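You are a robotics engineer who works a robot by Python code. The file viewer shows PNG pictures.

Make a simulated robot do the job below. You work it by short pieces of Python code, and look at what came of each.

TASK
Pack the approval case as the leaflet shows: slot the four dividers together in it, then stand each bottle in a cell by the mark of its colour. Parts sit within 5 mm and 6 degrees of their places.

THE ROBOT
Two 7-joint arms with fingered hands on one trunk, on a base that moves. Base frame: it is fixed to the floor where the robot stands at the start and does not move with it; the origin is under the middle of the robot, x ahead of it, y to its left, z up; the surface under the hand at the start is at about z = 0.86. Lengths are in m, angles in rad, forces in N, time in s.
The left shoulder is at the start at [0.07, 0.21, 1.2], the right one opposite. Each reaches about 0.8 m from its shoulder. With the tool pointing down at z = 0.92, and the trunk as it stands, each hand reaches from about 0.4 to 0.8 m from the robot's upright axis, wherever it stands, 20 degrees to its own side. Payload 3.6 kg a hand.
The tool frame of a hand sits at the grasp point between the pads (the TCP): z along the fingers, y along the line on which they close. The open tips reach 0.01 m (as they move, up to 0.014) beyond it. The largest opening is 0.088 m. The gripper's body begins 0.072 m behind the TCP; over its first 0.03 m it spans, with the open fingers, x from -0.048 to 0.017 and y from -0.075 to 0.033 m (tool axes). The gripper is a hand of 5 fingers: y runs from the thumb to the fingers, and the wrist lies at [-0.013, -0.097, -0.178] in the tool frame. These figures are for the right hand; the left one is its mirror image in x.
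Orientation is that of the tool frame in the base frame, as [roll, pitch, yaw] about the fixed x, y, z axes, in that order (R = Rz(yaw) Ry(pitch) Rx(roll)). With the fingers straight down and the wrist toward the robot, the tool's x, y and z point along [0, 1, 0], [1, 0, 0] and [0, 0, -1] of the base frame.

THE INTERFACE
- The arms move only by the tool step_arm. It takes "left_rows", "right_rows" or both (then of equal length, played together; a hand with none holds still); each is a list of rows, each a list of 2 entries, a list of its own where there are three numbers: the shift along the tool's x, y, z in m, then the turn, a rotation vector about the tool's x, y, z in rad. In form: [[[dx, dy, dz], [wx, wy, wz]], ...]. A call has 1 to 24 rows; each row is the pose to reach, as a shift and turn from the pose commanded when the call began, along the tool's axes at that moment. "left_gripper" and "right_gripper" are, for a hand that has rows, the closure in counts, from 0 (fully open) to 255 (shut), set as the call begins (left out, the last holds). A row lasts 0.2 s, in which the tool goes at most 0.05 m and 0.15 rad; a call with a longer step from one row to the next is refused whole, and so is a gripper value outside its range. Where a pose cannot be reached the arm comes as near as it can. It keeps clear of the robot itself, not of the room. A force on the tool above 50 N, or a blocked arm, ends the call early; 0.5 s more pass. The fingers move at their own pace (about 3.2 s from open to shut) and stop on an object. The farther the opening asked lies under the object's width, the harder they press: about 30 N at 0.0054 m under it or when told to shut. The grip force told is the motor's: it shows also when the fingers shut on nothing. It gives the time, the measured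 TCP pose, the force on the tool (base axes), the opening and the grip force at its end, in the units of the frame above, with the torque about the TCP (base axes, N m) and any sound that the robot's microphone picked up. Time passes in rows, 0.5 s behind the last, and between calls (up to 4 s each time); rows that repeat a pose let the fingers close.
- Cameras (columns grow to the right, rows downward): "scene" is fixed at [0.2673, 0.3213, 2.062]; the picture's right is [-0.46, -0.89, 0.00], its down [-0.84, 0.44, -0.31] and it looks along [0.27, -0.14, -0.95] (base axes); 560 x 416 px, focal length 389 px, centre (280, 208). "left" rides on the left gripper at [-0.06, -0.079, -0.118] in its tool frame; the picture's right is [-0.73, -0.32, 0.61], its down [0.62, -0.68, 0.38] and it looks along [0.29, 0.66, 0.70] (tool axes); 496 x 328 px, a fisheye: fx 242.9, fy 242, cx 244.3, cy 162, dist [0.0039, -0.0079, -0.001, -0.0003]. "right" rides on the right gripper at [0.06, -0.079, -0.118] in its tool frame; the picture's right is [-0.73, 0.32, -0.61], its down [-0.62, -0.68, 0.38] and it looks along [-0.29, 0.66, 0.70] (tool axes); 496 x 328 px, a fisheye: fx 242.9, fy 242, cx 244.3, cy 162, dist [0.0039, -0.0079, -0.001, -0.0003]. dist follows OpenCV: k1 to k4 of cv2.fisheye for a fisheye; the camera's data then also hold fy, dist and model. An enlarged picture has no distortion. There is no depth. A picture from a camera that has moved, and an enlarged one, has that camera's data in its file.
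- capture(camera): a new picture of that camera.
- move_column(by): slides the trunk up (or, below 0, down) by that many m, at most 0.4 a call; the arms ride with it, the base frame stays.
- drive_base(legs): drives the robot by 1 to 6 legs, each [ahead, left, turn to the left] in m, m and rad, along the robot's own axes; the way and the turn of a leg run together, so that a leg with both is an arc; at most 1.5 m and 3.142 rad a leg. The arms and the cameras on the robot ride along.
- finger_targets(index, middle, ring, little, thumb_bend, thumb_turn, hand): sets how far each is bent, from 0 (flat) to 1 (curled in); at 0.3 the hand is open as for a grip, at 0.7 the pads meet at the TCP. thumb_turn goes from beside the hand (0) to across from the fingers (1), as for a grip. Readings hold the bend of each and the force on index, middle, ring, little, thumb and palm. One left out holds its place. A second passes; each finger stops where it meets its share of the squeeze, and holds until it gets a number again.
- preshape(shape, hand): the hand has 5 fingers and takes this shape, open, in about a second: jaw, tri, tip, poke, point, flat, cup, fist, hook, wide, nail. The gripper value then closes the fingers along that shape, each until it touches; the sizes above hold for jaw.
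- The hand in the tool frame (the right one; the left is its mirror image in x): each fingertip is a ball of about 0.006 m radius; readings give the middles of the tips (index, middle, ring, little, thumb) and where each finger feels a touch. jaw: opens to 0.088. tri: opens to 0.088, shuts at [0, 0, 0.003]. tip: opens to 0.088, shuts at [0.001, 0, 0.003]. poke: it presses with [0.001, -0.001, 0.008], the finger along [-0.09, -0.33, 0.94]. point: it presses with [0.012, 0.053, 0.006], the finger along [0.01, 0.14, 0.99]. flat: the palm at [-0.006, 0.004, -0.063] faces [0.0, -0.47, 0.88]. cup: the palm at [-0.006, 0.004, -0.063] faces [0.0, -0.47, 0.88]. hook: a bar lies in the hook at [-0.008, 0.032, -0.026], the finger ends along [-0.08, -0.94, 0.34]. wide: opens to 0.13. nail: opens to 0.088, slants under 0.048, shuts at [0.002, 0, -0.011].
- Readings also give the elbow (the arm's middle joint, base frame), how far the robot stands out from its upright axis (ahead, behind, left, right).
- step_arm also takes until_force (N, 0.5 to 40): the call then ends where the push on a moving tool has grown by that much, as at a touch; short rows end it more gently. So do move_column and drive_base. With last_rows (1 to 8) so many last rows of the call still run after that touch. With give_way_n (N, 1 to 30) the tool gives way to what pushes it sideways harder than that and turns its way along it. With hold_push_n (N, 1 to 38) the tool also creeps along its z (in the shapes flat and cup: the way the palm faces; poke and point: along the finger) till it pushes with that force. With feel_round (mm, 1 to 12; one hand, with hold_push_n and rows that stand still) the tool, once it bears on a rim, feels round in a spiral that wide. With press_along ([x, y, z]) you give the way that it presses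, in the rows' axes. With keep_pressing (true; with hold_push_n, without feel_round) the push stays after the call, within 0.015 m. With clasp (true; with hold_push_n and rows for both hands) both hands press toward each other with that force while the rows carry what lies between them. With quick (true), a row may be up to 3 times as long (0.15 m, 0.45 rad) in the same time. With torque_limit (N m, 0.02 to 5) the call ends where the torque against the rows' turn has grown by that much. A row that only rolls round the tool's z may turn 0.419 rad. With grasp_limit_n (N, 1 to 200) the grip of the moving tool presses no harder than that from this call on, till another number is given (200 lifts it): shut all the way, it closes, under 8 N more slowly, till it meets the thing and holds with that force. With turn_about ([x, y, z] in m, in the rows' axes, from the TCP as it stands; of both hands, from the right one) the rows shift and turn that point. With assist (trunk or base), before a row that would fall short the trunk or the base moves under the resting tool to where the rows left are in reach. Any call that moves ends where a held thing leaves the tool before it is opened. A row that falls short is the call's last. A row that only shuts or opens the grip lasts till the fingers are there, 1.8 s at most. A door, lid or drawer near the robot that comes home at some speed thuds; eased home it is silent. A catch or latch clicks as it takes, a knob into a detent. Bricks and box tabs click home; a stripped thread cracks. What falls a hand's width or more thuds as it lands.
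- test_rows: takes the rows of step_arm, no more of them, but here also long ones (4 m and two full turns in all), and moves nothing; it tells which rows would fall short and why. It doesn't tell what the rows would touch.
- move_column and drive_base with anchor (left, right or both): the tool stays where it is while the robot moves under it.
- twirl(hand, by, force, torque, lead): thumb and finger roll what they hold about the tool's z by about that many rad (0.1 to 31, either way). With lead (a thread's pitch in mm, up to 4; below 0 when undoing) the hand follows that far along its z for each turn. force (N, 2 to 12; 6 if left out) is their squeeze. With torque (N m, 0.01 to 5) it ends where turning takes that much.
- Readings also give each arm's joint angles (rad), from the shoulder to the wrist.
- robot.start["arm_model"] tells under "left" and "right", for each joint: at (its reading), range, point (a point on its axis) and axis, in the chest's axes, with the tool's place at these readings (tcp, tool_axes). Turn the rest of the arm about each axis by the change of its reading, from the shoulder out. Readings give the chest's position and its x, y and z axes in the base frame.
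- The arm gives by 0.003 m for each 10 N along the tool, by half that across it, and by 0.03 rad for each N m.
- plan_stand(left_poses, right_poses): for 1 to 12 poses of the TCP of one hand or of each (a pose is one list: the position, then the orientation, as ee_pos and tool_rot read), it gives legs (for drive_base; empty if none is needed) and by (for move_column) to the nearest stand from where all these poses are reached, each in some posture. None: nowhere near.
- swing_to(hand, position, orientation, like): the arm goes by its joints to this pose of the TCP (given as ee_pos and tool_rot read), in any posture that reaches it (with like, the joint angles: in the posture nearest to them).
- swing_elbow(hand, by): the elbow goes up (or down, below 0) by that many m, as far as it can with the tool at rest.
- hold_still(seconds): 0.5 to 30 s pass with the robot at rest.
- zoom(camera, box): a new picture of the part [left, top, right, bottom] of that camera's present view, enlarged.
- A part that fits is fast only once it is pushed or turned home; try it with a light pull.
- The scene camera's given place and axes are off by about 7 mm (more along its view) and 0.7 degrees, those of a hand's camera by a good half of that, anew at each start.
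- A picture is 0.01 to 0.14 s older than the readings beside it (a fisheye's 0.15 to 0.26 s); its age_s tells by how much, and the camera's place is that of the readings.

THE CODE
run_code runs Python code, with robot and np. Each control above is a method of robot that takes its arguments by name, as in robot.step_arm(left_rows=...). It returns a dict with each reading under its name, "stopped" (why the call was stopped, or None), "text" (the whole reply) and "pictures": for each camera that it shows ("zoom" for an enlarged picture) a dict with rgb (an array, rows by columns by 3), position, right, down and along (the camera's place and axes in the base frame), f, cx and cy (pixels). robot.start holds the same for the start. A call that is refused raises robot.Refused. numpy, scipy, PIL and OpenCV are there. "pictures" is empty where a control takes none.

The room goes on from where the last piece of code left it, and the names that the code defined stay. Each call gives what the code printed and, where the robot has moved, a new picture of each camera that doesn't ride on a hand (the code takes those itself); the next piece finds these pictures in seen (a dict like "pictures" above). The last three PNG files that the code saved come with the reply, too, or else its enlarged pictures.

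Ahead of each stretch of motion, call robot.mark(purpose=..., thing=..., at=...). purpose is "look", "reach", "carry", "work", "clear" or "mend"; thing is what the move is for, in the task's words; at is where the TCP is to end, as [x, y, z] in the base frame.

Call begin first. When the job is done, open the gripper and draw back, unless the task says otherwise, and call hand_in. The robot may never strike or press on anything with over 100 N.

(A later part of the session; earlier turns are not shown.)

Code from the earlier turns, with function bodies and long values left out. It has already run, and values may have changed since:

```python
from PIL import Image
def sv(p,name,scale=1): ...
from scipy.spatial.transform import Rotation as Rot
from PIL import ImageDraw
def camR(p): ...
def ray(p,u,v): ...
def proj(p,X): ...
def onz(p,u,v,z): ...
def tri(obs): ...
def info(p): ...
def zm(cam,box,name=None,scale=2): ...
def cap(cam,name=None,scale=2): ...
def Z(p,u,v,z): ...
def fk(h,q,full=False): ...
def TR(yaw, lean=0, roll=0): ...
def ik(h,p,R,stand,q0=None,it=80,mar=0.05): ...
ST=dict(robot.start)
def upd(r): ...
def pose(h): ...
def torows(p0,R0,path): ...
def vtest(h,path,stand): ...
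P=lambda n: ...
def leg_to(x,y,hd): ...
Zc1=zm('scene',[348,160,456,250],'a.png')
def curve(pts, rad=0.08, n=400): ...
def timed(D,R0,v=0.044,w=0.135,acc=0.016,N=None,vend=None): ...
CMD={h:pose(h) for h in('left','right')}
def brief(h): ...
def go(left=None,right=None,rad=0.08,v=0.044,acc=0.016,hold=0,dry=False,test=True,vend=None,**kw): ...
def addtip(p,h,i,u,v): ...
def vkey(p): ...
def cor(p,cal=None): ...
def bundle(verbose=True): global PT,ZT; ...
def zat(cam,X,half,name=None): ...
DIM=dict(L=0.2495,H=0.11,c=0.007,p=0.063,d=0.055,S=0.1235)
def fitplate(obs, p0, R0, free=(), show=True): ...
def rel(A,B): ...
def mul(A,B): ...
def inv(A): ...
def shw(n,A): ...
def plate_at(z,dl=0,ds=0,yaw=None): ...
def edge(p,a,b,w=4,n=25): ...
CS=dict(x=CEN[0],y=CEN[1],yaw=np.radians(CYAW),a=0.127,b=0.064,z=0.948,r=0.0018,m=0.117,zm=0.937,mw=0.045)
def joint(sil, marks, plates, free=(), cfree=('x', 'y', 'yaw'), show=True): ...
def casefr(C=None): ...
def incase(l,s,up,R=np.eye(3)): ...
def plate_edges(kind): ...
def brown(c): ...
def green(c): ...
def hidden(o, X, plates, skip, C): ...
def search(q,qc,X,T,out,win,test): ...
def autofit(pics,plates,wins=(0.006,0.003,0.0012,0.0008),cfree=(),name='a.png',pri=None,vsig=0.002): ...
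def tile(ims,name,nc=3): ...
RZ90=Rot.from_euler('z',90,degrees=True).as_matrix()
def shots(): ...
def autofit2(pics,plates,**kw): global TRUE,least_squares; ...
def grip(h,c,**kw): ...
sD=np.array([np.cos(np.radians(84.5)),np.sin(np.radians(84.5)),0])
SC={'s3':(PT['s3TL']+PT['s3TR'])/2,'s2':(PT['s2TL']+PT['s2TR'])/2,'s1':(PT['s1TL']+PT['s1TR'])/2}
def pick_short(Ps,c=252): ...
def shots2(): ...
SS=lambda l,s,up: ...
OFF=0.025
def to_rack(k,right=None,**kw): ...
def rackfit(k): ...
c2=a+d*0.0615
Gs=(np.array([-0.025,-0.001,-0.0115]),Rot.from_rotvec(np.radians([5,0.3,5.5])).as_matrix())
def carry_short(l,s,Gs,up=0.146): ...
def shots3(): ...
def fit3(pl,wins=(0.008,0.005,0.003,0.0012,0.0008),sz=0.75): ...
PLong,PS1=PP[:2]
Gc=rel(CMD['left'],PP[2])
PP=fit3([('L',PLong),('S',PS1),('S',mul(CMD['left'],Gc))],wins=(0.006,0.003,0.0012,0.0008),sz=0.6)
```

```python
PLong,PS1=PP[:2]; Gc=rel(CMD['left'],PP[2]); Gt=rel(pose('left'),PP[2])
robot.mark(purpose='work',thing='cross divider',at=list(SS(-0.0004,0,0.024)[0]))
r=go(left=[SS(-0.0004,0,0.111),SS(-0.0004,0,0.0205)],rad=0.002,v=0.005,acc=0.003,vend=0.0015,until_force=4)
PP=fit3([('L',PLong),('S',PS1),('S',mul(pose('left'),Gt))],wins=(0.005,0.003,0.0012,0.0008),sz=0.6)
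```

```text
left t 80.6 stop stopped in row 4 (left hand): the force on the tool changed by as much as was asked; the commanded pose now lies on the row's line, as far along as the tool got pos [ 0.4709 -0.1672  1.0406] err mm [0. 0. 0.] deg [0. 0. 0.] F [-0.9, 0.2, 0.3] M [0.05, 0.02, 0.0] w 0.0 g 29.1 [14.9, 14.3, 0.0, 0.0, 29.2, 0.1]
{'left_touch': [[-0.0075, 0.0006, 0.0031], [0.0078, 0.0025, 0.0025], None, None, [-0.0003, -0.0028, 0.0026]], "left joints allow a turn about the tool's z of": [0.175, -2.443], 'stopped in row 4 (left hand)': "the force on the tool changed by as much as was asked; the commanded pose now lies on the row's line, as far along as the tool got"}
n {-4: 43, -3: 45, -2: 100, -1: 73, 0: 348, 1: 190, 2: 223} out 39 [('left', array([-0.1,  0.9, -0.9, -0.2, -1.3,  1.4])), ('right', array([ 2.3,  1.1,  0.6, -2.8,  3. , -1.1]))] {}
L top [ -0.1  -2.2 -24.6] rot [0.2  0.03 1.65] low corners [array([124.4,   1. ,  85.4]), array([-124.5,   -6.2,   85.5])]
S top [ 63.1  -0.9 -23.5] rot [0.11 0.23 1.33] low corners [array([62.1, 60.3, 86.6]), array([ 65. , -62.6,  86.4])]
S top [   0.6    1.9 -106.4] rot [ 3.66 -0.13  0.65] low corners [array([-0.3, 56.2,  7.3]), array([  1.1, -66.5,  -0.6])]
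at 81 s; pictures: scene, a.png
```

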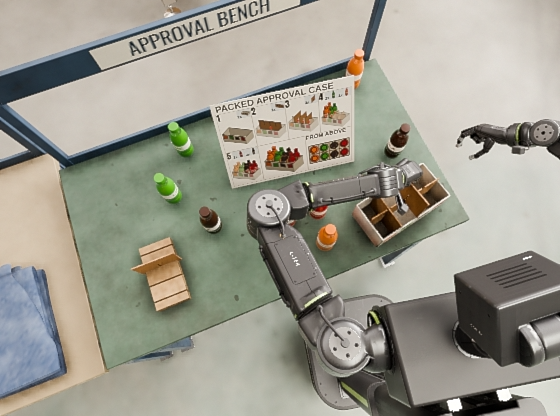

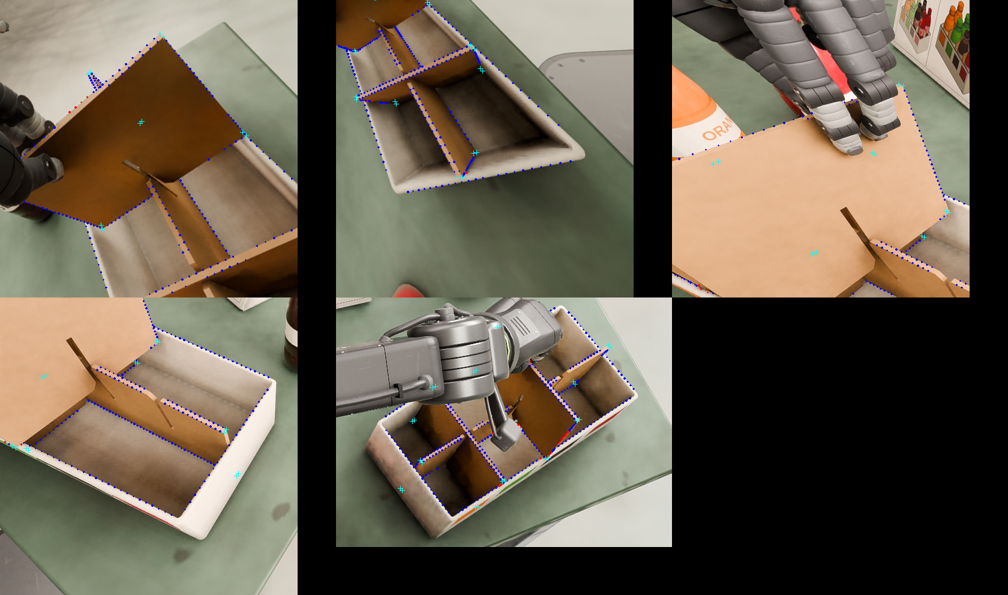

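```python
PLong,PS1=PP[:2]; Gc=rel(CMD['left'],PP[2]); Gt=rel(pose('left'),PP[2])
def SN(l,s,z,tilt):
    R=Rot.from_euler('x',tilt,degrees=True).as_matrix()@RZ90
    return mul(mul(casefr(),(np.array([l,s,z])-R@[-DIM['S']/2,0,DIM['H']],R)),inv(Gc))
robot.mark(purpose='mend',thing='cross divider',at=list(SN(0,-0.0613,0.012,0)[0]))
r=go(left=[SN(0,-0.064,-0.0022,3.2),SN(0,-0.061,-0.0018,2.5),SN(0,-0.061,0.003,1.2),SN(0,-0.0613,0.012,0)],rad=0.001,v=0.003,acc=0.002,until_force=3.5)
PP=fit3([('L',incase(0,0,0.024)),('S',PS1),('S',mul(pose('left'),Gt))],wins=(0.006,0.003,0.0012,0.0008),sz=0.6)
```

```text
left t 82.4 stop None pos [ 0.4696 -0.1699  1.0356] err mm [-0.6 -2.3  1.9] deg [ 0.34 -0.02  0.18] F [-0.1, -0.5, 0.3] M [0.01, 0.02, -0.02] w 0.0 g 29.9 [15.0, 13.8, 0.1, 0.0, 28.5, 0.1]
{'left_touch': [[-0.0076, 0.0009, 0.0028], [0.0067, 0.0022, 0.0032], None, None, [-0.0006, -0.0015, 0.0024]], "left joints allow a turn about the tool's z of": [0.349, -2.269]}
n {-4: 44, -3: 44, -2: 116, -1: 62, 0: 375, 1: 168, 2: 249} out 34 [('left', array([ 0.2,  0.7, -0.2, -1.8, -0.4,  0.6])), ('right', array([ 1.5,  1.1,  0.3, -1.2,  0.3, -0.4]))] {}
L top [ -1.   -1.4 -24. ] rot [0.71 0.07 1.39] low corners [array([123.7,   0.3,  85.8]), array([-125.3,   -5.8,   86.1])]
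S top [ 61.8  -1.2 -23.8] rot [-0.05  0.73  1.18] low corners [array([61.9, 60.4, 86.2]), array([ 64.4, -62.6,  86.3])]
S top [ -1.6  -0.9 -99. ] rot [-1.04  0.2  -0.84] low corners [array([-0.3, 62.6,  9.9]), array([ -2.1, -60.4,  12.1])]
at 82 s; pictures: scene, a.png
```

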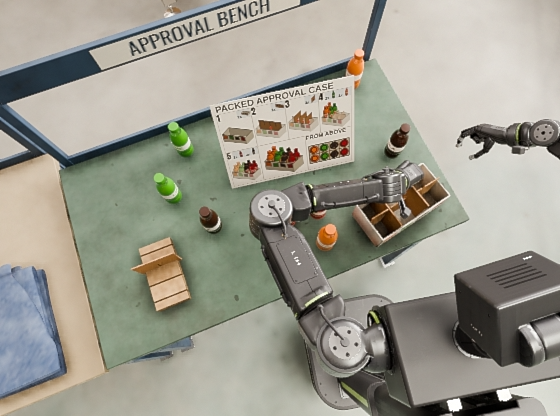

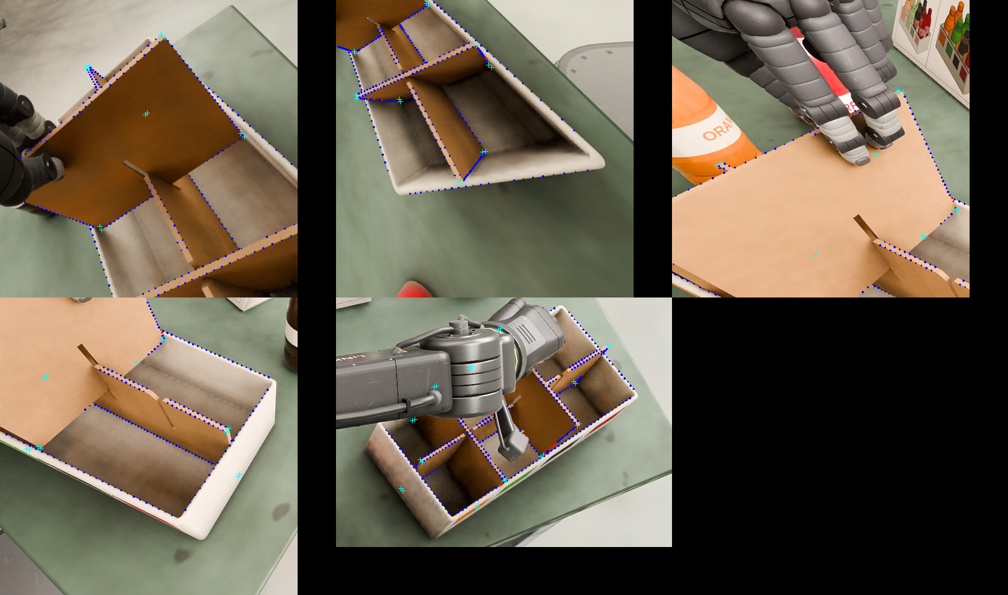

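```python
PLong,PS1=PP[:2]; Gc=rel(CMD['left'],PP[2]); Gt=rel(pose('left'),PP[2])
robot.mark(purpose='work',thing='cross divider',at=list(SS(-0.0003,0,0.024)[0]))
r=go(left=[SS(-0.0003,0.0002,0.093),SS(-0.0003,0.0002,0.0205)],rad=0.002,v=0.005,acc=0.003,vend=0.0015,until_force=5)
PP=fit3([('L',incase(0,0,0.024)),('S',PS1),('S',mul(pose('left'),Gt))],wins=(0.005,0.003,0.0012,0.0008),sz=0.6)
```

```text
left t 86.8 stop stopped in row 18 (left hand): the force on the tool changed by as much as was asked; the commanded pose now lies on the row's line, as far along as the tool got pos [ 0.4713 -0.1693  0.9602] err mm [0. 0. 0.] deg [0. 0. 0.] F [-0.1, 0.3, 0.8] M [0.01, 0.01, -0.02] w 0.0 g 30.1 [14.1, 13.6, 0.0, 0.0, 27.8, 0.0]
{'left_touch': [[-0.0074, 0.0006, 0.0026], [0.008, 0.0013, 0.002], None, None, [-0.0001, -0.002, 0.0021]], "left joints allow a turn about the tool's z of": [0.349, -0.873], 'stopped in row 18 (left hand)': "the force on the tool changed by as much as was asked; the commanded pose now lies on the row's line, as far along as the tool got"}
n {-4: 44, -3: 45, -2: 112, -1: 49, 0: 430, 1: 184, 2: 160} out 34 [('left', array([-0.6,  1.1,  0.3, -0.8, -1.5,  2.2])), ('right', array([ 1.4,  1.4,  0.9, -4. ,  2.5, -1.2]))] {}
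L top [ -0.3   0.9 -23.5] rot [0.2  0.04 0.23] low corners [array([124.3,   1. ,  86.4]), array([-124.7,    0.1,   86.6])]
S top [ 62.6   0.9 -24. ] rot [ 0.35 -0.76  1.36] low corners [array([59.7, 61.7, 86.3]), array([ 62.6, -61.3,  85.6])]
S top [ -0.2   0.4 -24.2] rot [ 0.18 -0.64 -0.75] low corners [array([-0.6, 61.5, 86. ]), array([ -2.2, -61.5,  85.6])]
at 87 s; pictures: scene, a.png
```

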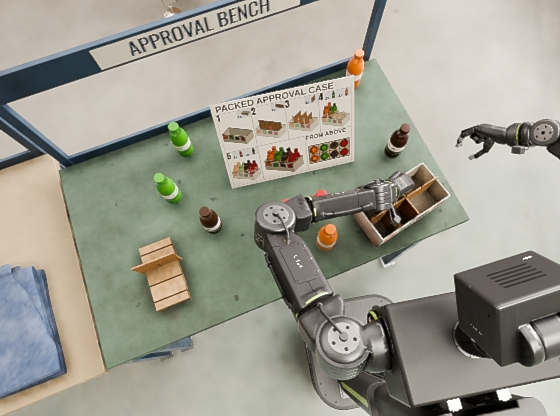

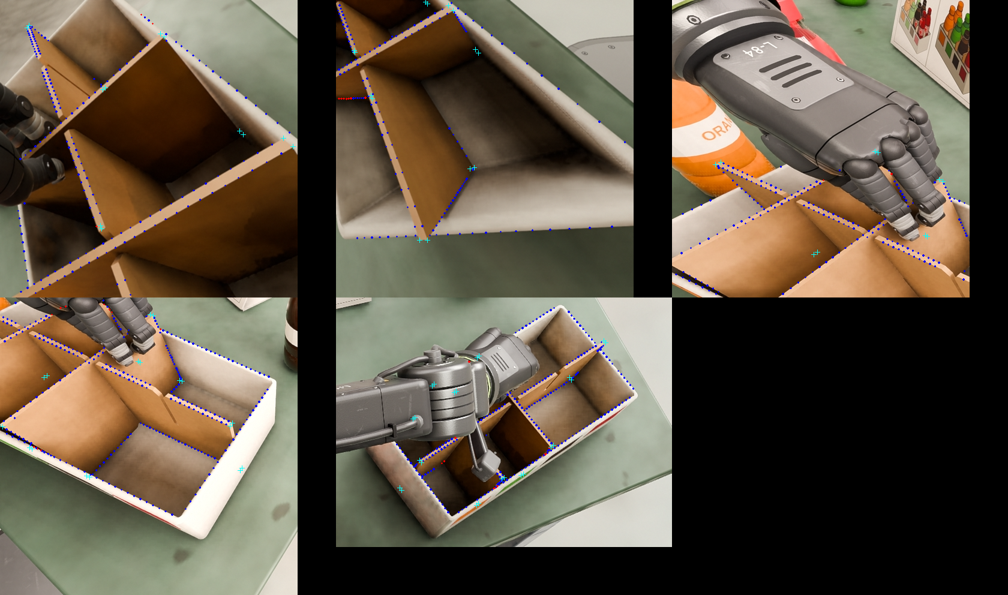

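```python
PLong,PS1,PS2=PP
robot.mark(purpose='clear',thing='cross divider',at=list(CMD['left'][0]+[0,0,0.1]))
r=grip('left',200)
r=to_rack('s1')
q=zm('left',[290,110,430,250]); qc=cor(q); im=Image.fromarray(q['rgb']); dr=ImageDraw.Draw(im)
for s in np.linspace(0,1,6):
    u,v=proj(qc,PT['s1TR']*(1-s)+PT['s1TL']*s)[0]; dr.line([u-5,v,u+5,v],fill=(0,0,255)); dr.line([u,v-5,u,v+5],fill=(0,0,255))
tile([im,zm('scene',[348,160,456,250])],'a.png')
```

```text
left t 88.6 stop None pos [ 0.4713 -0.1692  0.9601] err mm [ 0.   0.1 -0.1] deg [0. 0. 0.] F [0.3, -0.9, -0.2] M [-0.03, 0.02, 0.02] w 0.0194 g 0.0 [0.1, 0.1, 0.1, 0.0, 0.0, 0.0]
rows 25 ok
left t 94.9 stop None pos [0.6267 0.5927 1.0001] err mm [ 5.9 -0.7 -3.9] deg [-0.24 -0.13 -0.16] F [0.3, 0.5, 0.1] M [0.0, 0.0, -0.02] w 0.0216 g 0.1 [0.0, 0.1, 0.1, 0.0, 0.1, 0.0]
{"left joints allow a turn about the tool's z of": [0.873, 0.0]}
at 95 s; pictures: scene, a.png
```

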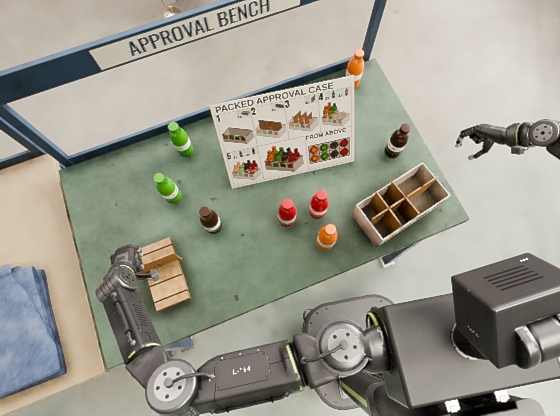

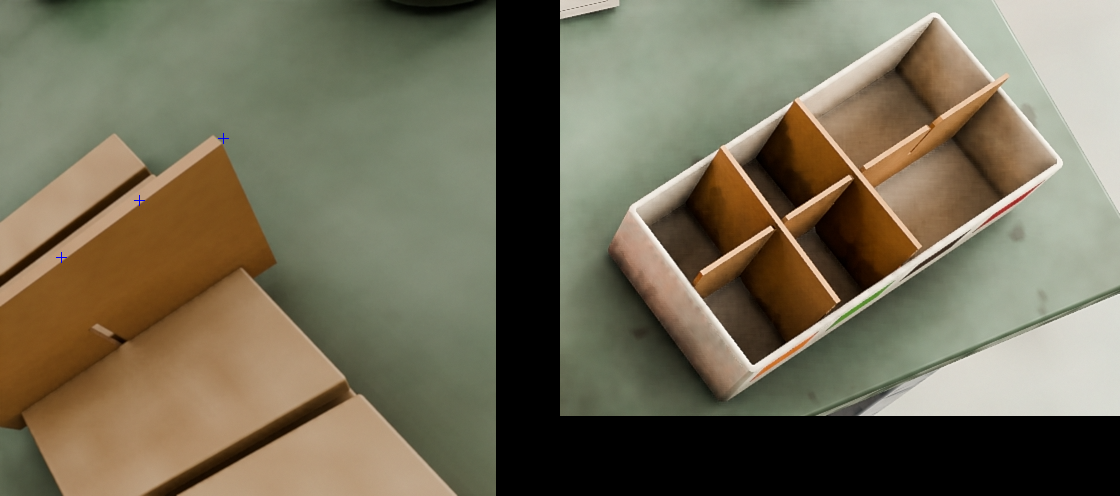

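```python
a=onz(qc,218,139,0.9755); b=onz(qc,1,297,0.9755); d=(b-a)/np.linalg.norm(b-a); c1=a+d*0.0615; print(c1,SC['s1'])
t=pick_short((c1+sD*OFF,None),255)
assert ST['left_finger forces'][4]>5
Gs=(np.array([-0.025,0.001,-0.0115]),Rot.from_rotvec(np.radians([7,-0.5,4])).as_matrix())
r=carry_short(-0.063,0.0005,Gs)
PP=fit3([('L',PLong),('S',PS1),('S',PS2),('S',mul(pose('left'),Gs))],wins=(0.008,0.006,0.004,0.002,0.0012,0.0008),sz=0.75)
shw('in tool',rel(TRUE['left'],PP[3]))
```

```text
[0.6194 0.569  0.9755] [0.6184 0.5685 0.9752]
left t 95.9 stop None pos [0.6203 0.5941 0.9644] err mm [ 4.4 -0.5 -4. ] deg [-0.24 -0.13 -0.16] F [-0.1, 0.3, 0.7] M [0.0, 0.02, 0.01] w 0.0176 g 0.0 [0.0, 0.1, 0.0, 0.1, 0.1, 0.1]
{"left joints allow a turn about the tool's z of": [0.873, 0.0]}
left t 97.7 stop None pos [0.6206 0.5941 0.9646] err mm [ 4.7 -0.5 -3.8] deg [-0.25 -0.24 -0.16] F [0.2, 0.0, -0.4] M [0.0, -0.05, 0.0] w 0.0001 g 29.8 [13.4, 14.7, 0.0, 0.0, 27.3, 0.0]
[[-0.0079, 0.0023, 0.0032], [0.0074, 0.0031, 0.0032], [0.0208, -0.006, -0.0515], [0.0299, -0.0073, -0.0569], [-0.0003, -0.0058, 0.0018]] [[-0.0086, -0.0002, 0.0024], [0.0064, -0.0005, 0.0033], None, None, [-0.0005, -0.0029, 0.001]]
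rows 30 ok
left t 99.0 stop None pos [0.6198 0.5944 1.0005] err mm [ 3.9 -0.2 -2.9] deg [-0.13 -0.14 -0.16] F [-0.2, 0.7, 0.1] M [-0.02, 0.06, 0.03] w 0.0001 g 30.5 [13.3, 14.1, 0.1, 0.0, 27.4, 0.0]
{'left_touch': [[-0.0076, 0.0, 0.0031], [0.007, 0.0001, 0.0025], None, None, [0.0002, -0.0032, 0.0017]], "left joints allow a turn about the tool's z of": [0.873, 0.0]}
left t 106.0 stop None pos [ 0.4759 -0.231   1.0859] err mm [-1.3 -0.3  2. ] deg [-0.06  0.31 -0.05] F [-0.4, -0.9, 0.4] M [-0.03, 0.0, -0.02] w 0.0001 g 29.9 [13.6, 14.1, 0.0, 0.0, 27.7, 0.0]
{'left_touch': [[-0.0076, 0.0012, 0.0031], [0.0067, 0.0001, 0.0029], None, None, [-0.0002, -0.0018, 0.0019]], "left joints allow a turn about the tool's z of": [1.396, -1.745]}
n {-4: 23, -3: 39, -2: 131, -1: 95, 0: 291, 1: 161, 2: 179, 3: 234} out 98 [('left', array([-0.9,  2.9,  2.6, -6.3, -5.4, -1.3])), ('right', array([  0.9,   2.9,   1.5, -11.1,  -0.6,  -0.8]))] {}
L top [  3.1   0.8 -22.3] rot [-0.06 -1.56  0.53] low corners [array([124.6,   2.1,  91.1]), array([-124.3,   -0.2,   84.3])]
S top [ 62.9  -0.6 -25.4] rot [0.39 0.1  1.51] low corners [array([61.5, 60.1, 85.1]), array([ 64.7, -62.8,  84.2])]
S top [  0.9   0.7 -26.5] rot [ 0.7  -2.64 -0.78] low corners [array([-3.3, 60.8, 84.2]), array([ -5. , -62.1,  82.6])]
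S top [ -63.3   -1.5 -153.7] rot [ 0.54  2.36 -4.58] low corners [array([-53.9,  58.6, -43.3]), array([-63.7, -64. , -44.3])]
in tool [-25.6   3.6 -13.3] mm [ 9.81 -0.6  -0.73] deg
at 106 s; pictures: scene, a.png
```

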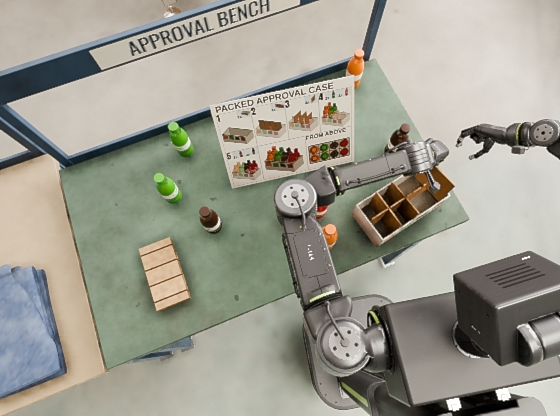

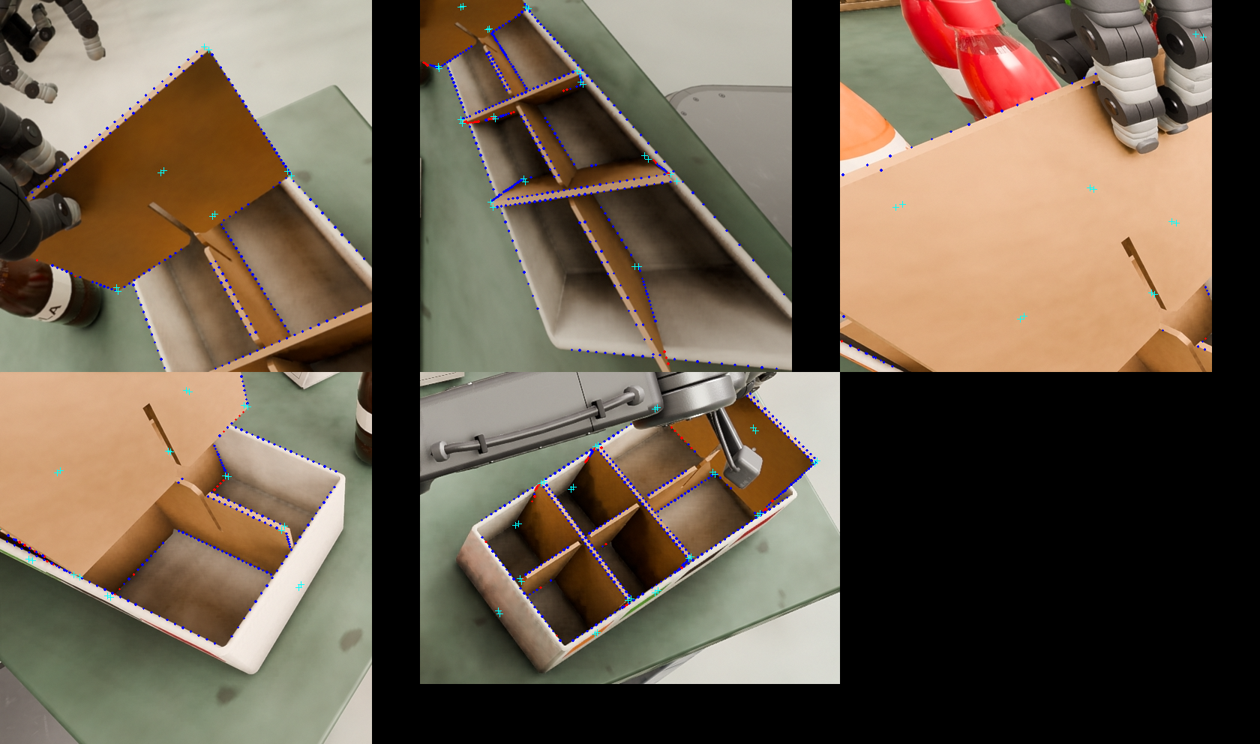

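```python
def shots3():
    return [zm('left',[210,95,410,280]),zm('left',[285,180,420,310]),zm('right',[40,60,160,200]),zm('right',[60,130,195,300]),zm('scene',[348,160,456,250])]
def fit3(pl,wins=(0.003,0.0015,0.001,0.0008),sz=0.6):
    PP,C=autofit2(shots3(),pl,wins=wins,name='a.png',pri=[(0.0003,0.004)]*(len(pl)-1)+[(.02,.2)],vsig=0.001); im=Image.open('a.png'); im.resize((int(im.width*sz),int(im.height*sz))).save('a.png'); return PP
PP=fit3([('L',PLong),('S',PS1),('S',PS2),('S',(PP[3][0]-[0,0.001,0.003],PP[3][1]))])
shw('in tool',rel(TRUE['left'],PP[3]))
```

```text
n {-4: 23, -3: 23, -2: 102, -1: 94, 0: 261, 1: 79, 2: 199, 3: 242} out 55 [('left', array([-0.4,  2.7,  2.9, -3.1, -3.9, -1.9])), ('right', array([ 0.7,  1.3,  0.4, -3.6, -1.4, -0.7]))] {}
L top [ -1.1   0.7 -23.5] rot [-0.04 -0.33  0.35] low corners [array([122.7,   1.5,  87.2]), array([-126.2,   -0. ,   85.7])]
S top [ 62.6   0.7 -24.2] rot [-0.34 -0.66  1.18] low corners [array([60. , 62.8, 85.4]), array([ 62.6, -60.1,  86.2])]
S top [  1.5   0.2 -27.4] rot [ 0.16 -2.53 -0.96] low corners [array([-2.3, 61.4, 82.7]), array([ -4.4, -61.5,  82.3])]
S top [ -63.5   -1.3 -153.2] rot [ 0.61  2.55 -4.55] low corners [array([-53.7,  58.6, -42.8]), array([-63.5, -64. , -43.9])]
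in tool [-25.7   3.8 -12.9] mm [ 9.81 -0.61 -0.74] deg
at 106 s; pictures: a.png
```

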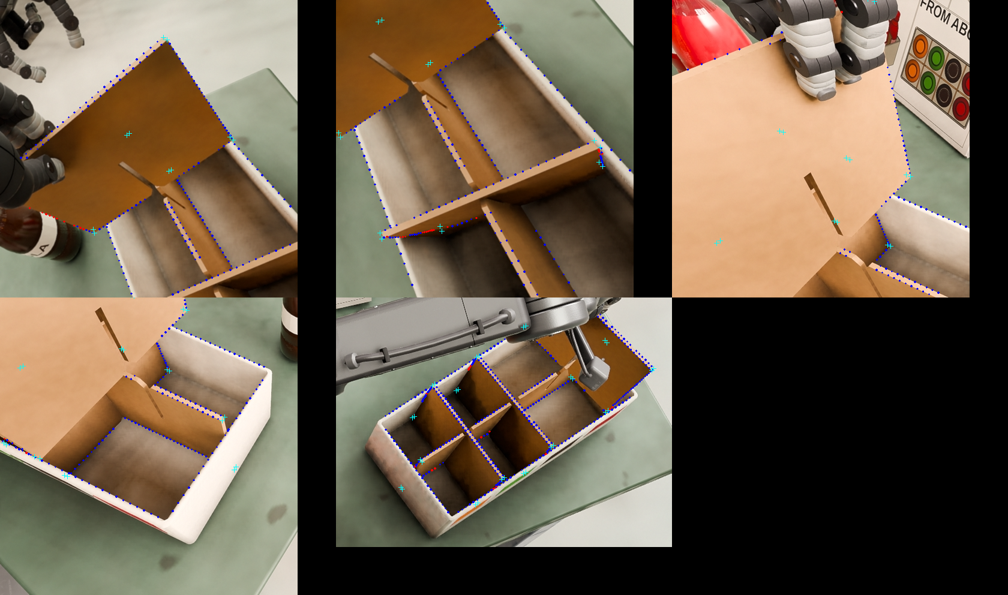

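```python
Phold=PP[3]
J=incase(0,0,0.024)[0]
pics=[zat('left',[J],25),zat('left',[incase(0,-0.06,0.02)[0]],25),zat('left',[incase(0,0.06,0.02)[0]],25),zm('scene',[360,185,420,240]),zm('right',[60,170,150,260]),zm('left',[285,180,420,310])]
PP2,C=autofit2(pics,[('L',PLong),('S',PS1),('S',PP[2]),('S',Phold)],wins=(0.002,0.0012,0.0008),name='a.png',pri=[(0.0003,0.004),(0.0003,0.004),(.02,.2),(.001,.01)],vsig=0.0015)
```

```text
n {-4: 11, -3: 23, -2: 82, -1: 51, 0: 217, 1: 74, 2: 204, 3: 29} out 34 [('left', array([-0.3,  2.1,  3.9, -0.9, -2.6, -0.5])), ('right', array([ 1.2,  0.4, -0.1,  0.1,  1.3, -1.5]))] {}
L top [ -0.4   0.7 -23.6] rot [0.04 0.   0.28] low corners [array([124.1,   1.2,  86.4]), array([-124.9,    0. ,   86.4])]
S top [ 62.5   1.  -24. ] rot [-0.49 -0.73  1.18] low corners [array([59.9, 63.4, 85.4]), array([ 62.4, -59.6,  86.5])]
S top [  1.4   0.8 -27.2] rot [ 0.68 -2.35 -0.91] low corners [array([-2.2, 61. , 83.5]), array([ -4.1, -62. ,  82. ])]
S top [ -63.6   -1.4 -153.3] rot [ 0.63  2.45 -4.62] low corners [array([-54. ,  58.5, -42.8]), array([-64. , -64.1, -43.9])]
at 106 s; pictures: a.png
```

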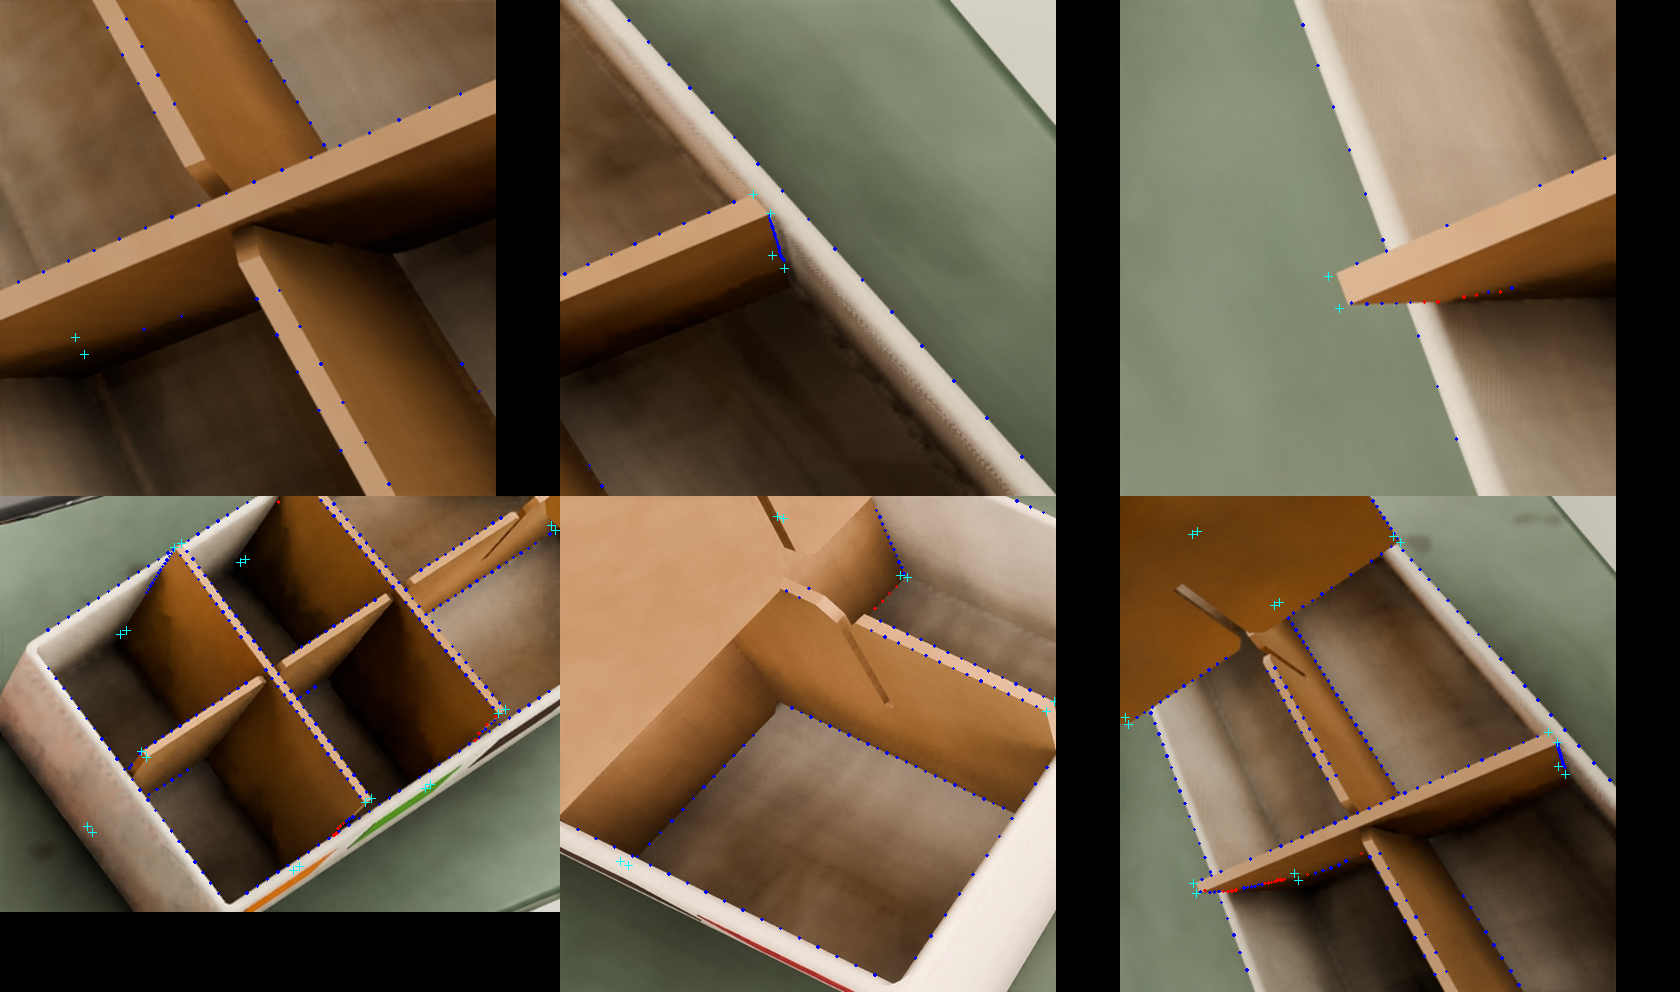

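```python
PP2,C=autofit2(pics+shots3(),[('L',PLong),('S',incase(0.0626,0,0.024,Rot.from_euler('z',91.3,degrees=True).as_matrix())),('S',incase(-0.0005,0,0.024,Rot.from_euler('zy',[89.2,0.3],degrees=True).as_matrix())),('S',Phold)],wins=(0.0015,0.001,0.0008,0.0008),name='a.png',pri=[(0.0003,0.004),(0.001,0.01),(.002,.02),(.003,.03)],vsig=0.0015)
im=Image.open('a.png'); im.crop((0,0,im.width,496)).resize((im.width*6//10,298)).save('a.png')
```

```text
n {-4: 34, -3: 46, -2: 183, -1: 145, 0: 472, 1: 154, 2: 404, 3: 262} out 83 [('left', array([-0.5,  3.7,  3.1, -7.5, -3.9, -1.8])), ('right', array([ 0.7,  2.1,  1. , -7.3, -0.8, -1.7]))] {}
L top [ -1.    0.7 -23.5] rot [-0.02 -0.46  0.35] low corners [array([122.6,   1.4,  87.5]), array([-126.4,   -0.1,   85.5])]
S top [ 62.9   0.5 -24.9] rot [-0.76 -0.63  1.06] low corners [array([60.5, 63.4, 84.3]), array([ 62.8, -59.6,  85.9])]
S top [  1.4   0.6 -27.2] rot [ 0.46 -2.77 -0.92] low corners [array([-2.9, 61.3, 83.2]), array([ -4.9, -61.7,  82.1])]
S top [ -63.4   -1.3 -153.4] rot [ 0.66  2.44 -4.52] low corners [array([-53.9,  58.6, -42.9]), array([-63.6, -64.1, -44.1])]
at 106 s; pictures: a.png
```

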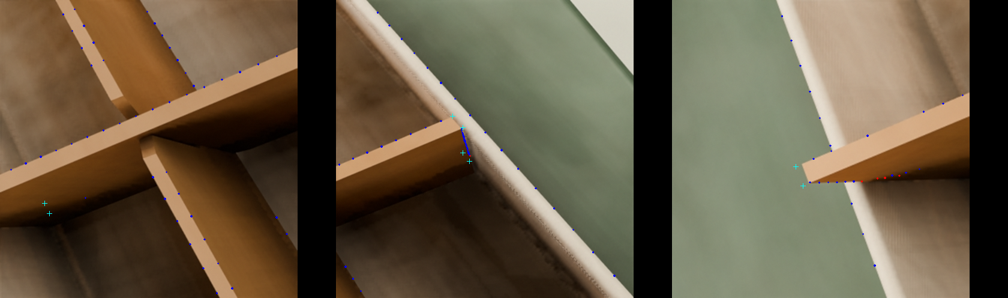

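```python
PP2,C=autofit2(pics+shots3(),[('L',PLong),('S',incase(0.0626,0,0.024,Rot.from_euler('z',91.3,degrees=True).as_matrix())),('S',incase(-0.0005,0,0.024,Rot.from_euler('zy',[89.2,-0.5],degrees=True).as_matrix())),('S',Phold)],wins=(0.0015,0.001,0.0008,0.0008),name=None,pri=[(0.001,0.004),(0.001,0.01),(.002,.02),(.003,.03)],vsig=0.0015,cfree=('x','y','yaw'))
for q,u,v,z in[(pics[2],223,288.5,0.024),(pics[1],200.5,203.5,0.024),(pics[1],230,286,-0.086),(pics[0],95,373,-0.086),(pics[0],194,165,0.024),(pics[0],249,258,0.024)]:
    X=onz(cor(q),u,v,casefr()[0][2]+z-0.002); print(np.round(rel(casefr(),(X,np.eye(3)))[0]*1000,1))
S_=zm('scene',[348,160,456,250]); d=np.abs(S_['rgb'].astype(int)-Zc1['rgb']).astype(np.uint8)
for s,a,b in[('F',(155,402),(300,310)),('F',(520,168),(735,31)),('R',(760,35),(830,118)),('Lb',(105,520),(300,780))]:
    print(s,np.round(edge(Zc1,a,b),1).tolist(),np.round(edge(S_,a,b),1).tolist())
sv(S_,'a.png')
```

```text
n {-4: 34, -3: 46, -2: 184, -1: 145, 0: 478, 1: 148, 2: 408, 3: 264} out 79 [('left', array([-0.7,  2.5,  3.1, -7. , -3.7, -2. ])), ('right', array([ 0.4,  1.1,  1. , -7.2, -0.7, -2.2]))] {'x': -0.2, 'y': -1.0, 'yaw': -0.6}
L top [ -1.2   0.7 -23.4] rot [-0.   -0.4   0.31] low corners [array([122.6,   1.4,  87.5]), array([-126.4,    0. ,   85.8])]
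S top [ 62.9   0.5 -25. ] rot [-0.51 -0.14  1.12] low corners [array([61.4, 63. , 84.4]), array([ 63.8, -60. ,  85.5])]
S top [  1.4   0.7 -27.3] rot [ 0.52 -2.77 -0.94] low corners [array([-2.9, 61.2, 83.1]), array([ -4.9, -61.8,  82. ])]
S top [ -63.4   -1.3 -153.4] rot [ 0.66  2.44 -4.54] low corners [array([-53.9,  58.6, -42.9]), array([-63.6, -64. , -44.1])]
[  0.4  60.7 -22. ]
[ -1.9 -61.2 -22. ]
[ -1.4 -61.4  88. ]
[ 0.8 60.  88. ]
[ -6.5  -0.  -22. ]
[  4.8  -0.4 -22. ]
F [[154.7, 401.5], [299.1, 308.6]] [[155.1, 402.1], [299.5, 309.2]]
F [[519.4, 167.1], [734.2, 29.7]] [[520.3, 168.4], [732.3, 26.8]]
R [[760.4, 34.7], [830.5, 117.6]] [[758.5, 36.3], [825.0, 122.2]]
Lb [[104.3, 520.6], [298.5, 781.1]] [[106.7, 518.7], [300.4, 779.7]]
at 106 s; pictures: a.png
```

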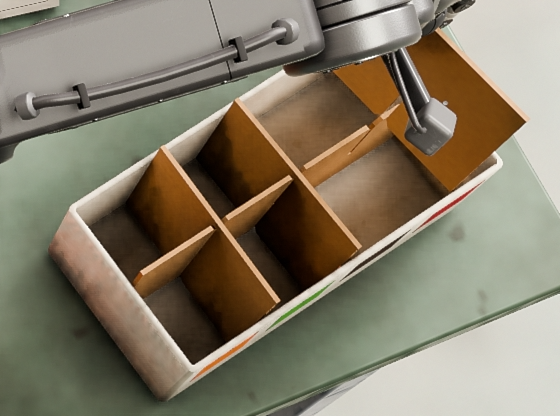

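```python
CS.update(C); _pe=plate_edges
def plate_edges(kind): return [] if kind=='O' else _pe(kind)
PLong=incase(-0.0004,0.0007,0.0238,Rot.from_euler('z',0.3,degrees=True).as_matrix()); O1=incase(0.063,0,0.024,RZ90); O2=incase(0,0,0.024,RZ90)
def fit3(held,wins=(0.004,0.002,0.001,0.0008),sz=0.6):
    PP,C=autofit2(shots3(),[('L',PLong),('O',O1),('O',O2),('S',held)],wins=wins,name='a.png',pri=[(0.001,0.004)]+[(1e-4,1e-4)]*2+[(.02,.2)],vsig=0.0015,cfree=('x','y','yaw')); CS.update(C)
    im=Image.open('a.png'); im.resize((int(im.width*sz),int(im.height*sz))).save('a.png'); return PP
PP=fit3(PP2[3],wins=(0.002,0.001,0.0008)); Gc=rel(CMD['left'],PP[3]); Gt=rel(pose('left'),PP[3])
r=go(left=[SS(-0.0634,0.0004,0.140),SS(-0.0634,0.0004,0.124),SN(-0.0634,-0.0607,-0.0025,-1.3)],rad=0.003,v=0.006,acc=0.005,vend=0.0012,until_force=3)
PP=fit3(mul(CMD['left'],Gc))
```

```text
n {-4: 23, -3: 23, -2: 102, -1: 93, 0: 261, 3: 244} out 18 [('left', array([-0.4,  2.5,  2.7, -7.1, -3.6, -2.9])), ('right', array([ 0.8, -0. ,  0.2, -2.1, -0.8,  0.4]))] {'x': 0.1, 'y': 0.0, 'yaw': 0.5}
L top [ -1.4   0.6 -23.9] rot [-0.02 -0.22  0.33] low corners [array([122.7,   1.4,  86.6]), array([-126.3,   -0.1,   85.6])]
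O top [ 63.  -0. -24.] rot [-0.   -0.    0.03] low corners [array([63. , 61.5, 86. ]), array([ 63. , -61.5,  86. ])]
O top [ -0.   -0.1 -24. ] rot [ 0.   -0.    0.03] low corners [array([-0. , 61.4, 86. ]), array([  0. , -61.6,  86. ])]
S top [ -63.5   -1.4 -153.1] rot [ 0.55  2.5  -4.57] low corners [array([-53.8,  58.7, -42.7]), array([-63.7, -63.9, -43.7])]
left t 108.4 stop None pos [ 0.4787 -0.2318  1.0451] err mm [ 0.9  1.8 -0.4] deg [-0.22  0.18 -0.09] F [-0.3, -0.8, 0.4] M [-0.04, 0.01, 0.04] w 0.0001 g 30.1 [13.4, 14.7, 0.0, 0.0, 28.1, 0.0]
{'left_touch': [[-0.0077, 0.0011, 0.003], [0.0082, -0.0006, 0.0026], None, None, [0.0005, -0.0037, 0.0018]], "left joints allow a turn about the tool's z of": [1.396, -1.92]}
n {-4: 25, -3: 28, -2: 99, -1: 64, 0: 285, 3: 278} out 21 [('left', array([-2.2,  1. ,  0.2, -1.2, -2.5, -0.1])), ('right', array([ 1. , -0.1,  0.5, -2.1,  1.3, -1. ]))] {'x': 0.0, 'y': -0.2, 'yaw': -0.3}
L top [  2.3   1.8 -24.9] rot [0.77 0.05 0.01] low corners [array([126.9,   0.4,  84.9]), array([-122.1,    0.3,   85.2])]
O top [ 63.2  -0.  -24. ] rot [-0.   -0.    0.01] low corners [array([63.1, 61.5, 86. ]), array([ 63.2, -61.5,  86. ])]
O top [  0.2  -0.  -24. ] rot [0.   0.   0.01] low corners [array([ 0.1, 61.5, 86. ]), array([  0.2, -61.5,  86. ])]
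S top [ -63.3    0.6 -110.2] rot [-1.23 -0.09 -1.03] low corners [array([-62.3,  64.4,  -1.5]), array([-64.6, -58.6,   1.1])]
at 108 s; pictures: scene, a.png
```

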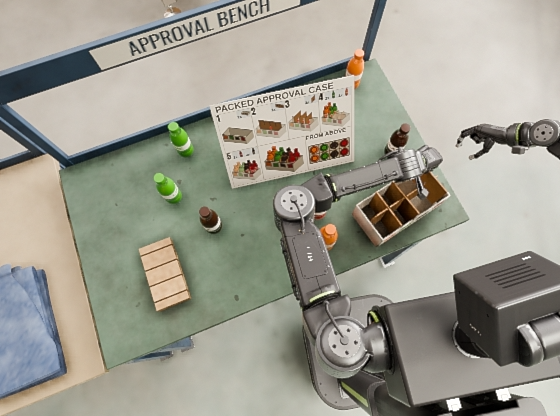

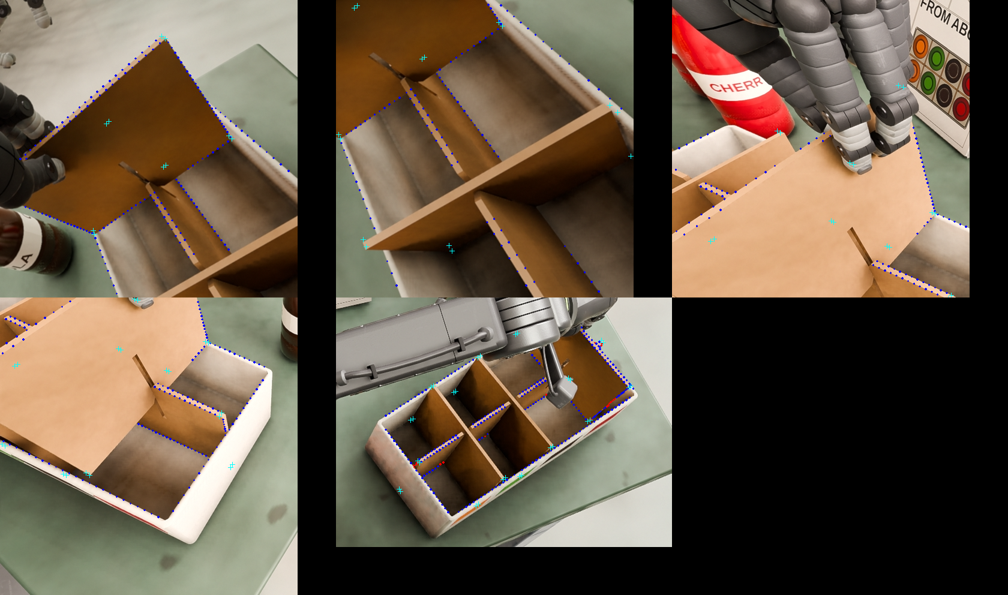

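```python
Gc=rel(CMD['left'],PP[3]); Gt=rel(pose('left'),PP[3])
robot.mark(purpose='work',thing='cross divider',at=list(SS(-0.063,0,0.024)[0]))
r=go(left=[SN(-0.063,-0.0626,0.0005,-1.3),SN(-0.063,-0.0626,0.006,-0.8),SN(-0.063,-0.062,0.014,0)],rad=0.0005,v=0.0025,acc=0.002,until_force=3.5)
PP=fit3(mul(pose('left'),Gt),sz=0.5)
```

```text
left t 110.6 stop None pos [ 0.4772 -0.234   1.0312] err mm [ 0.7 -0.2  0.4] deg [-0.2  -0.25 -0.32] F [0.4, -0.1, -0.1] M [0.01, 0.03, -0.01] w 0.0001 g 29.4 [13.3, 14.7, 0.0, 0.0, 28.1, 0.0]
{'left_touch': [[-0.0074, 0.0008, 0.0027], [0.0069, -0.0005, 0.0028], None, None, [0.0008, -0.0033, 0.0021]], "left joints allow a turn about the tool's z of": [1.396, -1.92]}
n {-4: 37, -3: 29, -2: 95, -1: 54, 0: 281, 3: 261} out 27 [('left', array([-1.6, -0.7,  1. , -2. , -4.6, -0.3])), ('right', array([ 0.5,  0. ,  0.2, -1.9, -0.2, -1.2]))] {'x': -0.0, 'y': 0.0, 'yaw': -0.4}
L top [  2.4   1.  -24.5] rot [ 0.23 -0.14  0.08] low corners [array([126.7,   0.7,  85.8]), array([-122.3,    0.3,   85.2])]
O top [ 63.1  -0.  -24. ] rot [ 0.   -0.   -0.01] low corners [array([63.1, 61.5, 86. ]), array([ 63.1, -61.5,  86. ])]
O top [  0.1  -0.  -24. ] rot [ 0.    0.   -0.01] low corners [array([ 0.1, 61.5, 86. ]), array([  0.1, -61.5,  86. ])]
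S top [-63.2  -1.2 -96. ] rot [-0.59 -0.06  0.05] low corners [array([-63.4,  61.5,  13.4]), array([-63.3, -61.5,  14.6])]
at 111 s; pictures: scene, a.png
```

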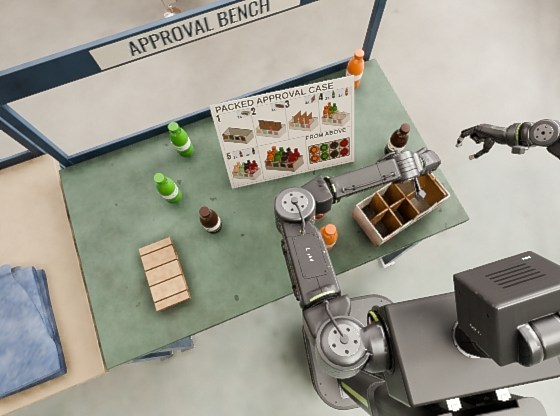

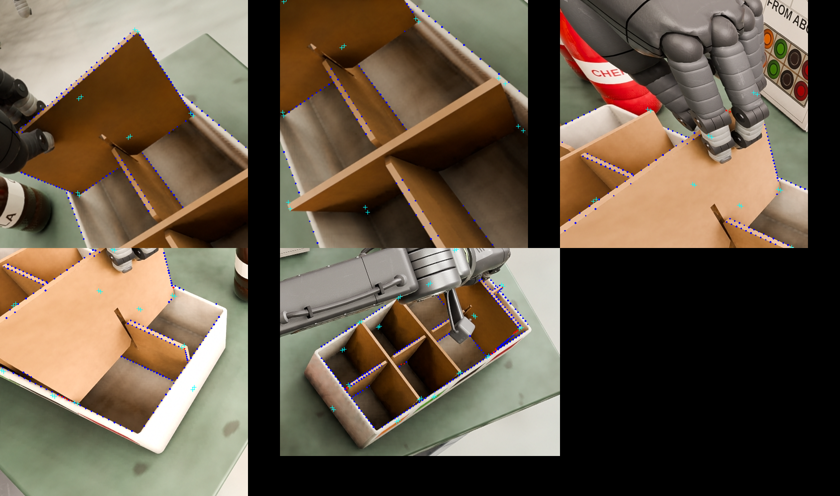

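```python
Gc=rel(CMD['left'],PP[3]); Gt=rel(pose('left'),PP[3])
r=go(left=[SS(-0.063,0,0.090),SS(-0.063,0,0.0205)],rad=0.002,v=0.005,acc=0.003,vend=0.0015,until_force=5)
PP=fit3(mul(pose('left'),Gt),wins=(0.003,0.0015,0.0008),sz=0.5)
```

```text
left t 114.7 stop stopped in row 17 (left hand): the force on the tool changed by as much as was asked; the commanded pose now lies on the row's line, as far along as the tool got pos [ 0.4778 -0.2342  0.9597] err mm [0. 0. 0.] deg [0. 0. 0.] F [-0.8, 0.0, 1.1] M [0.02, 0.03, 0.04] w 0.0001 g 30.3 [13.5, 14.7, 0.1, 0.1, 28.2, 0.0]
{'left_touch': [[-0.0081, 0.0012, 0.0029], [0.0073, -0.0002, 0.0033], None, None, [0.0005, -0.0027, 0.0021]], "left joints allow a turn about the tool's z of": [0.175, -1.92], 'stopped in row 17 (left hand)': "the force on the tool changed by as much as was asked; the commanded pose now lies on the row's line, as far along as the tool got"}
n {-4: 38, -3: 29, -2: 74, -1: 29, 0: 300, 3: 136} out 16 [('left', array([-0.5,  0. ,  0. , -1.4, -1.8,  1.2])), ('right', array([ 1.1,  0.4,  0.9, -3. ,  2.2, -1.4]))] {'x': 0.1, 'y': -0.0, 'yaw': 0.7}
L top [  2.    0.6 -24.7] rot [ 0.09 -0.27  0.2 ] low corners [array([126. ,   0.9,  85.9]), array([-123. ,   -0. ,   84.8])]
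O top [ 63.1  -0.  -24. ] rot [ 0.   -0.    0.03] low corners [array([63.1, 61.5, 86. ]), array([ 63.2, -61.5,  86. ])]
O top [  0.1  -0.1 -24. ] rot [0.   0.   0.03] low corners [array([ 0.1, 61.4, 86. ]), array([  0.2, -61.6,  86. ])]
S top [-64.    0.4 -24.3] rot [ 0.36 -0.25 -0.39] low corners [array([-64.1,  61.2,  86.1]), array([-64.9, -61.8,  85.3])]
at 115 s; pictures: scene, a.png
```

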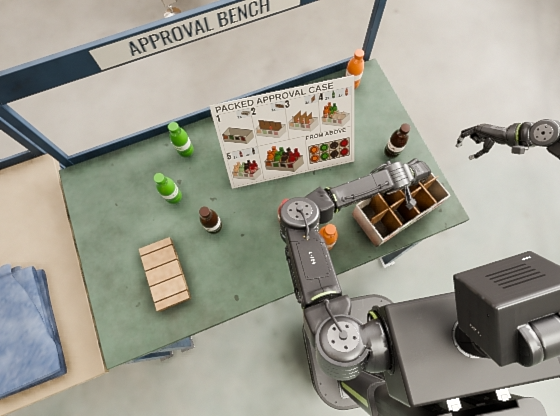

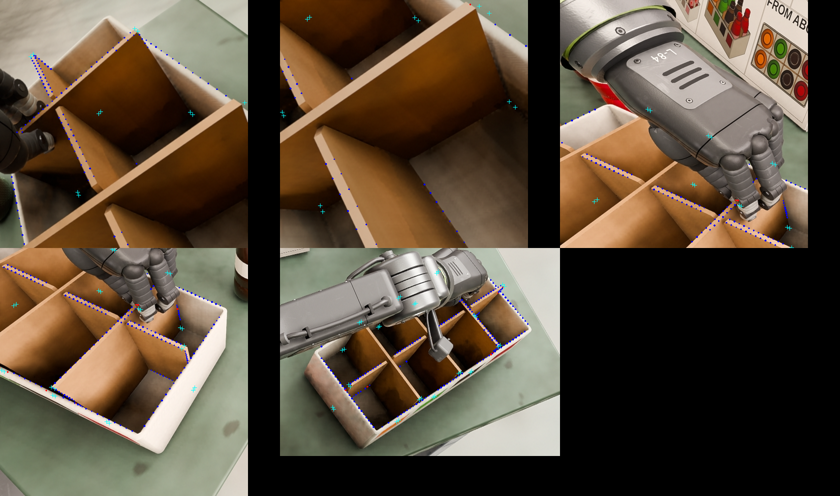

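```python
Bz=zm('right',[170,60,260,185]); sv(Bz,'a.png',2)
for k in('red1','red2','or1','or2','gr1','gr2','cola1','cola2'): print(k,PT[k])
```

```text
red1 [0.5766 0.1558 1.0243]
red2 [0.5551 0.057  1.0245]
or1 [0.4553 0.0845 1.0241]
or2 [ 0.9208 -0.2877  1.0294]
gr1 [0.8224 0.449  1.0223]
gr2 [0.9595 0.3473 1.0224]
cola1 [0.6662 0.373  1.0229]
cola2 [ 0.6242 -0.2707  1.0266]
at 115 s; pictures: a.png
```

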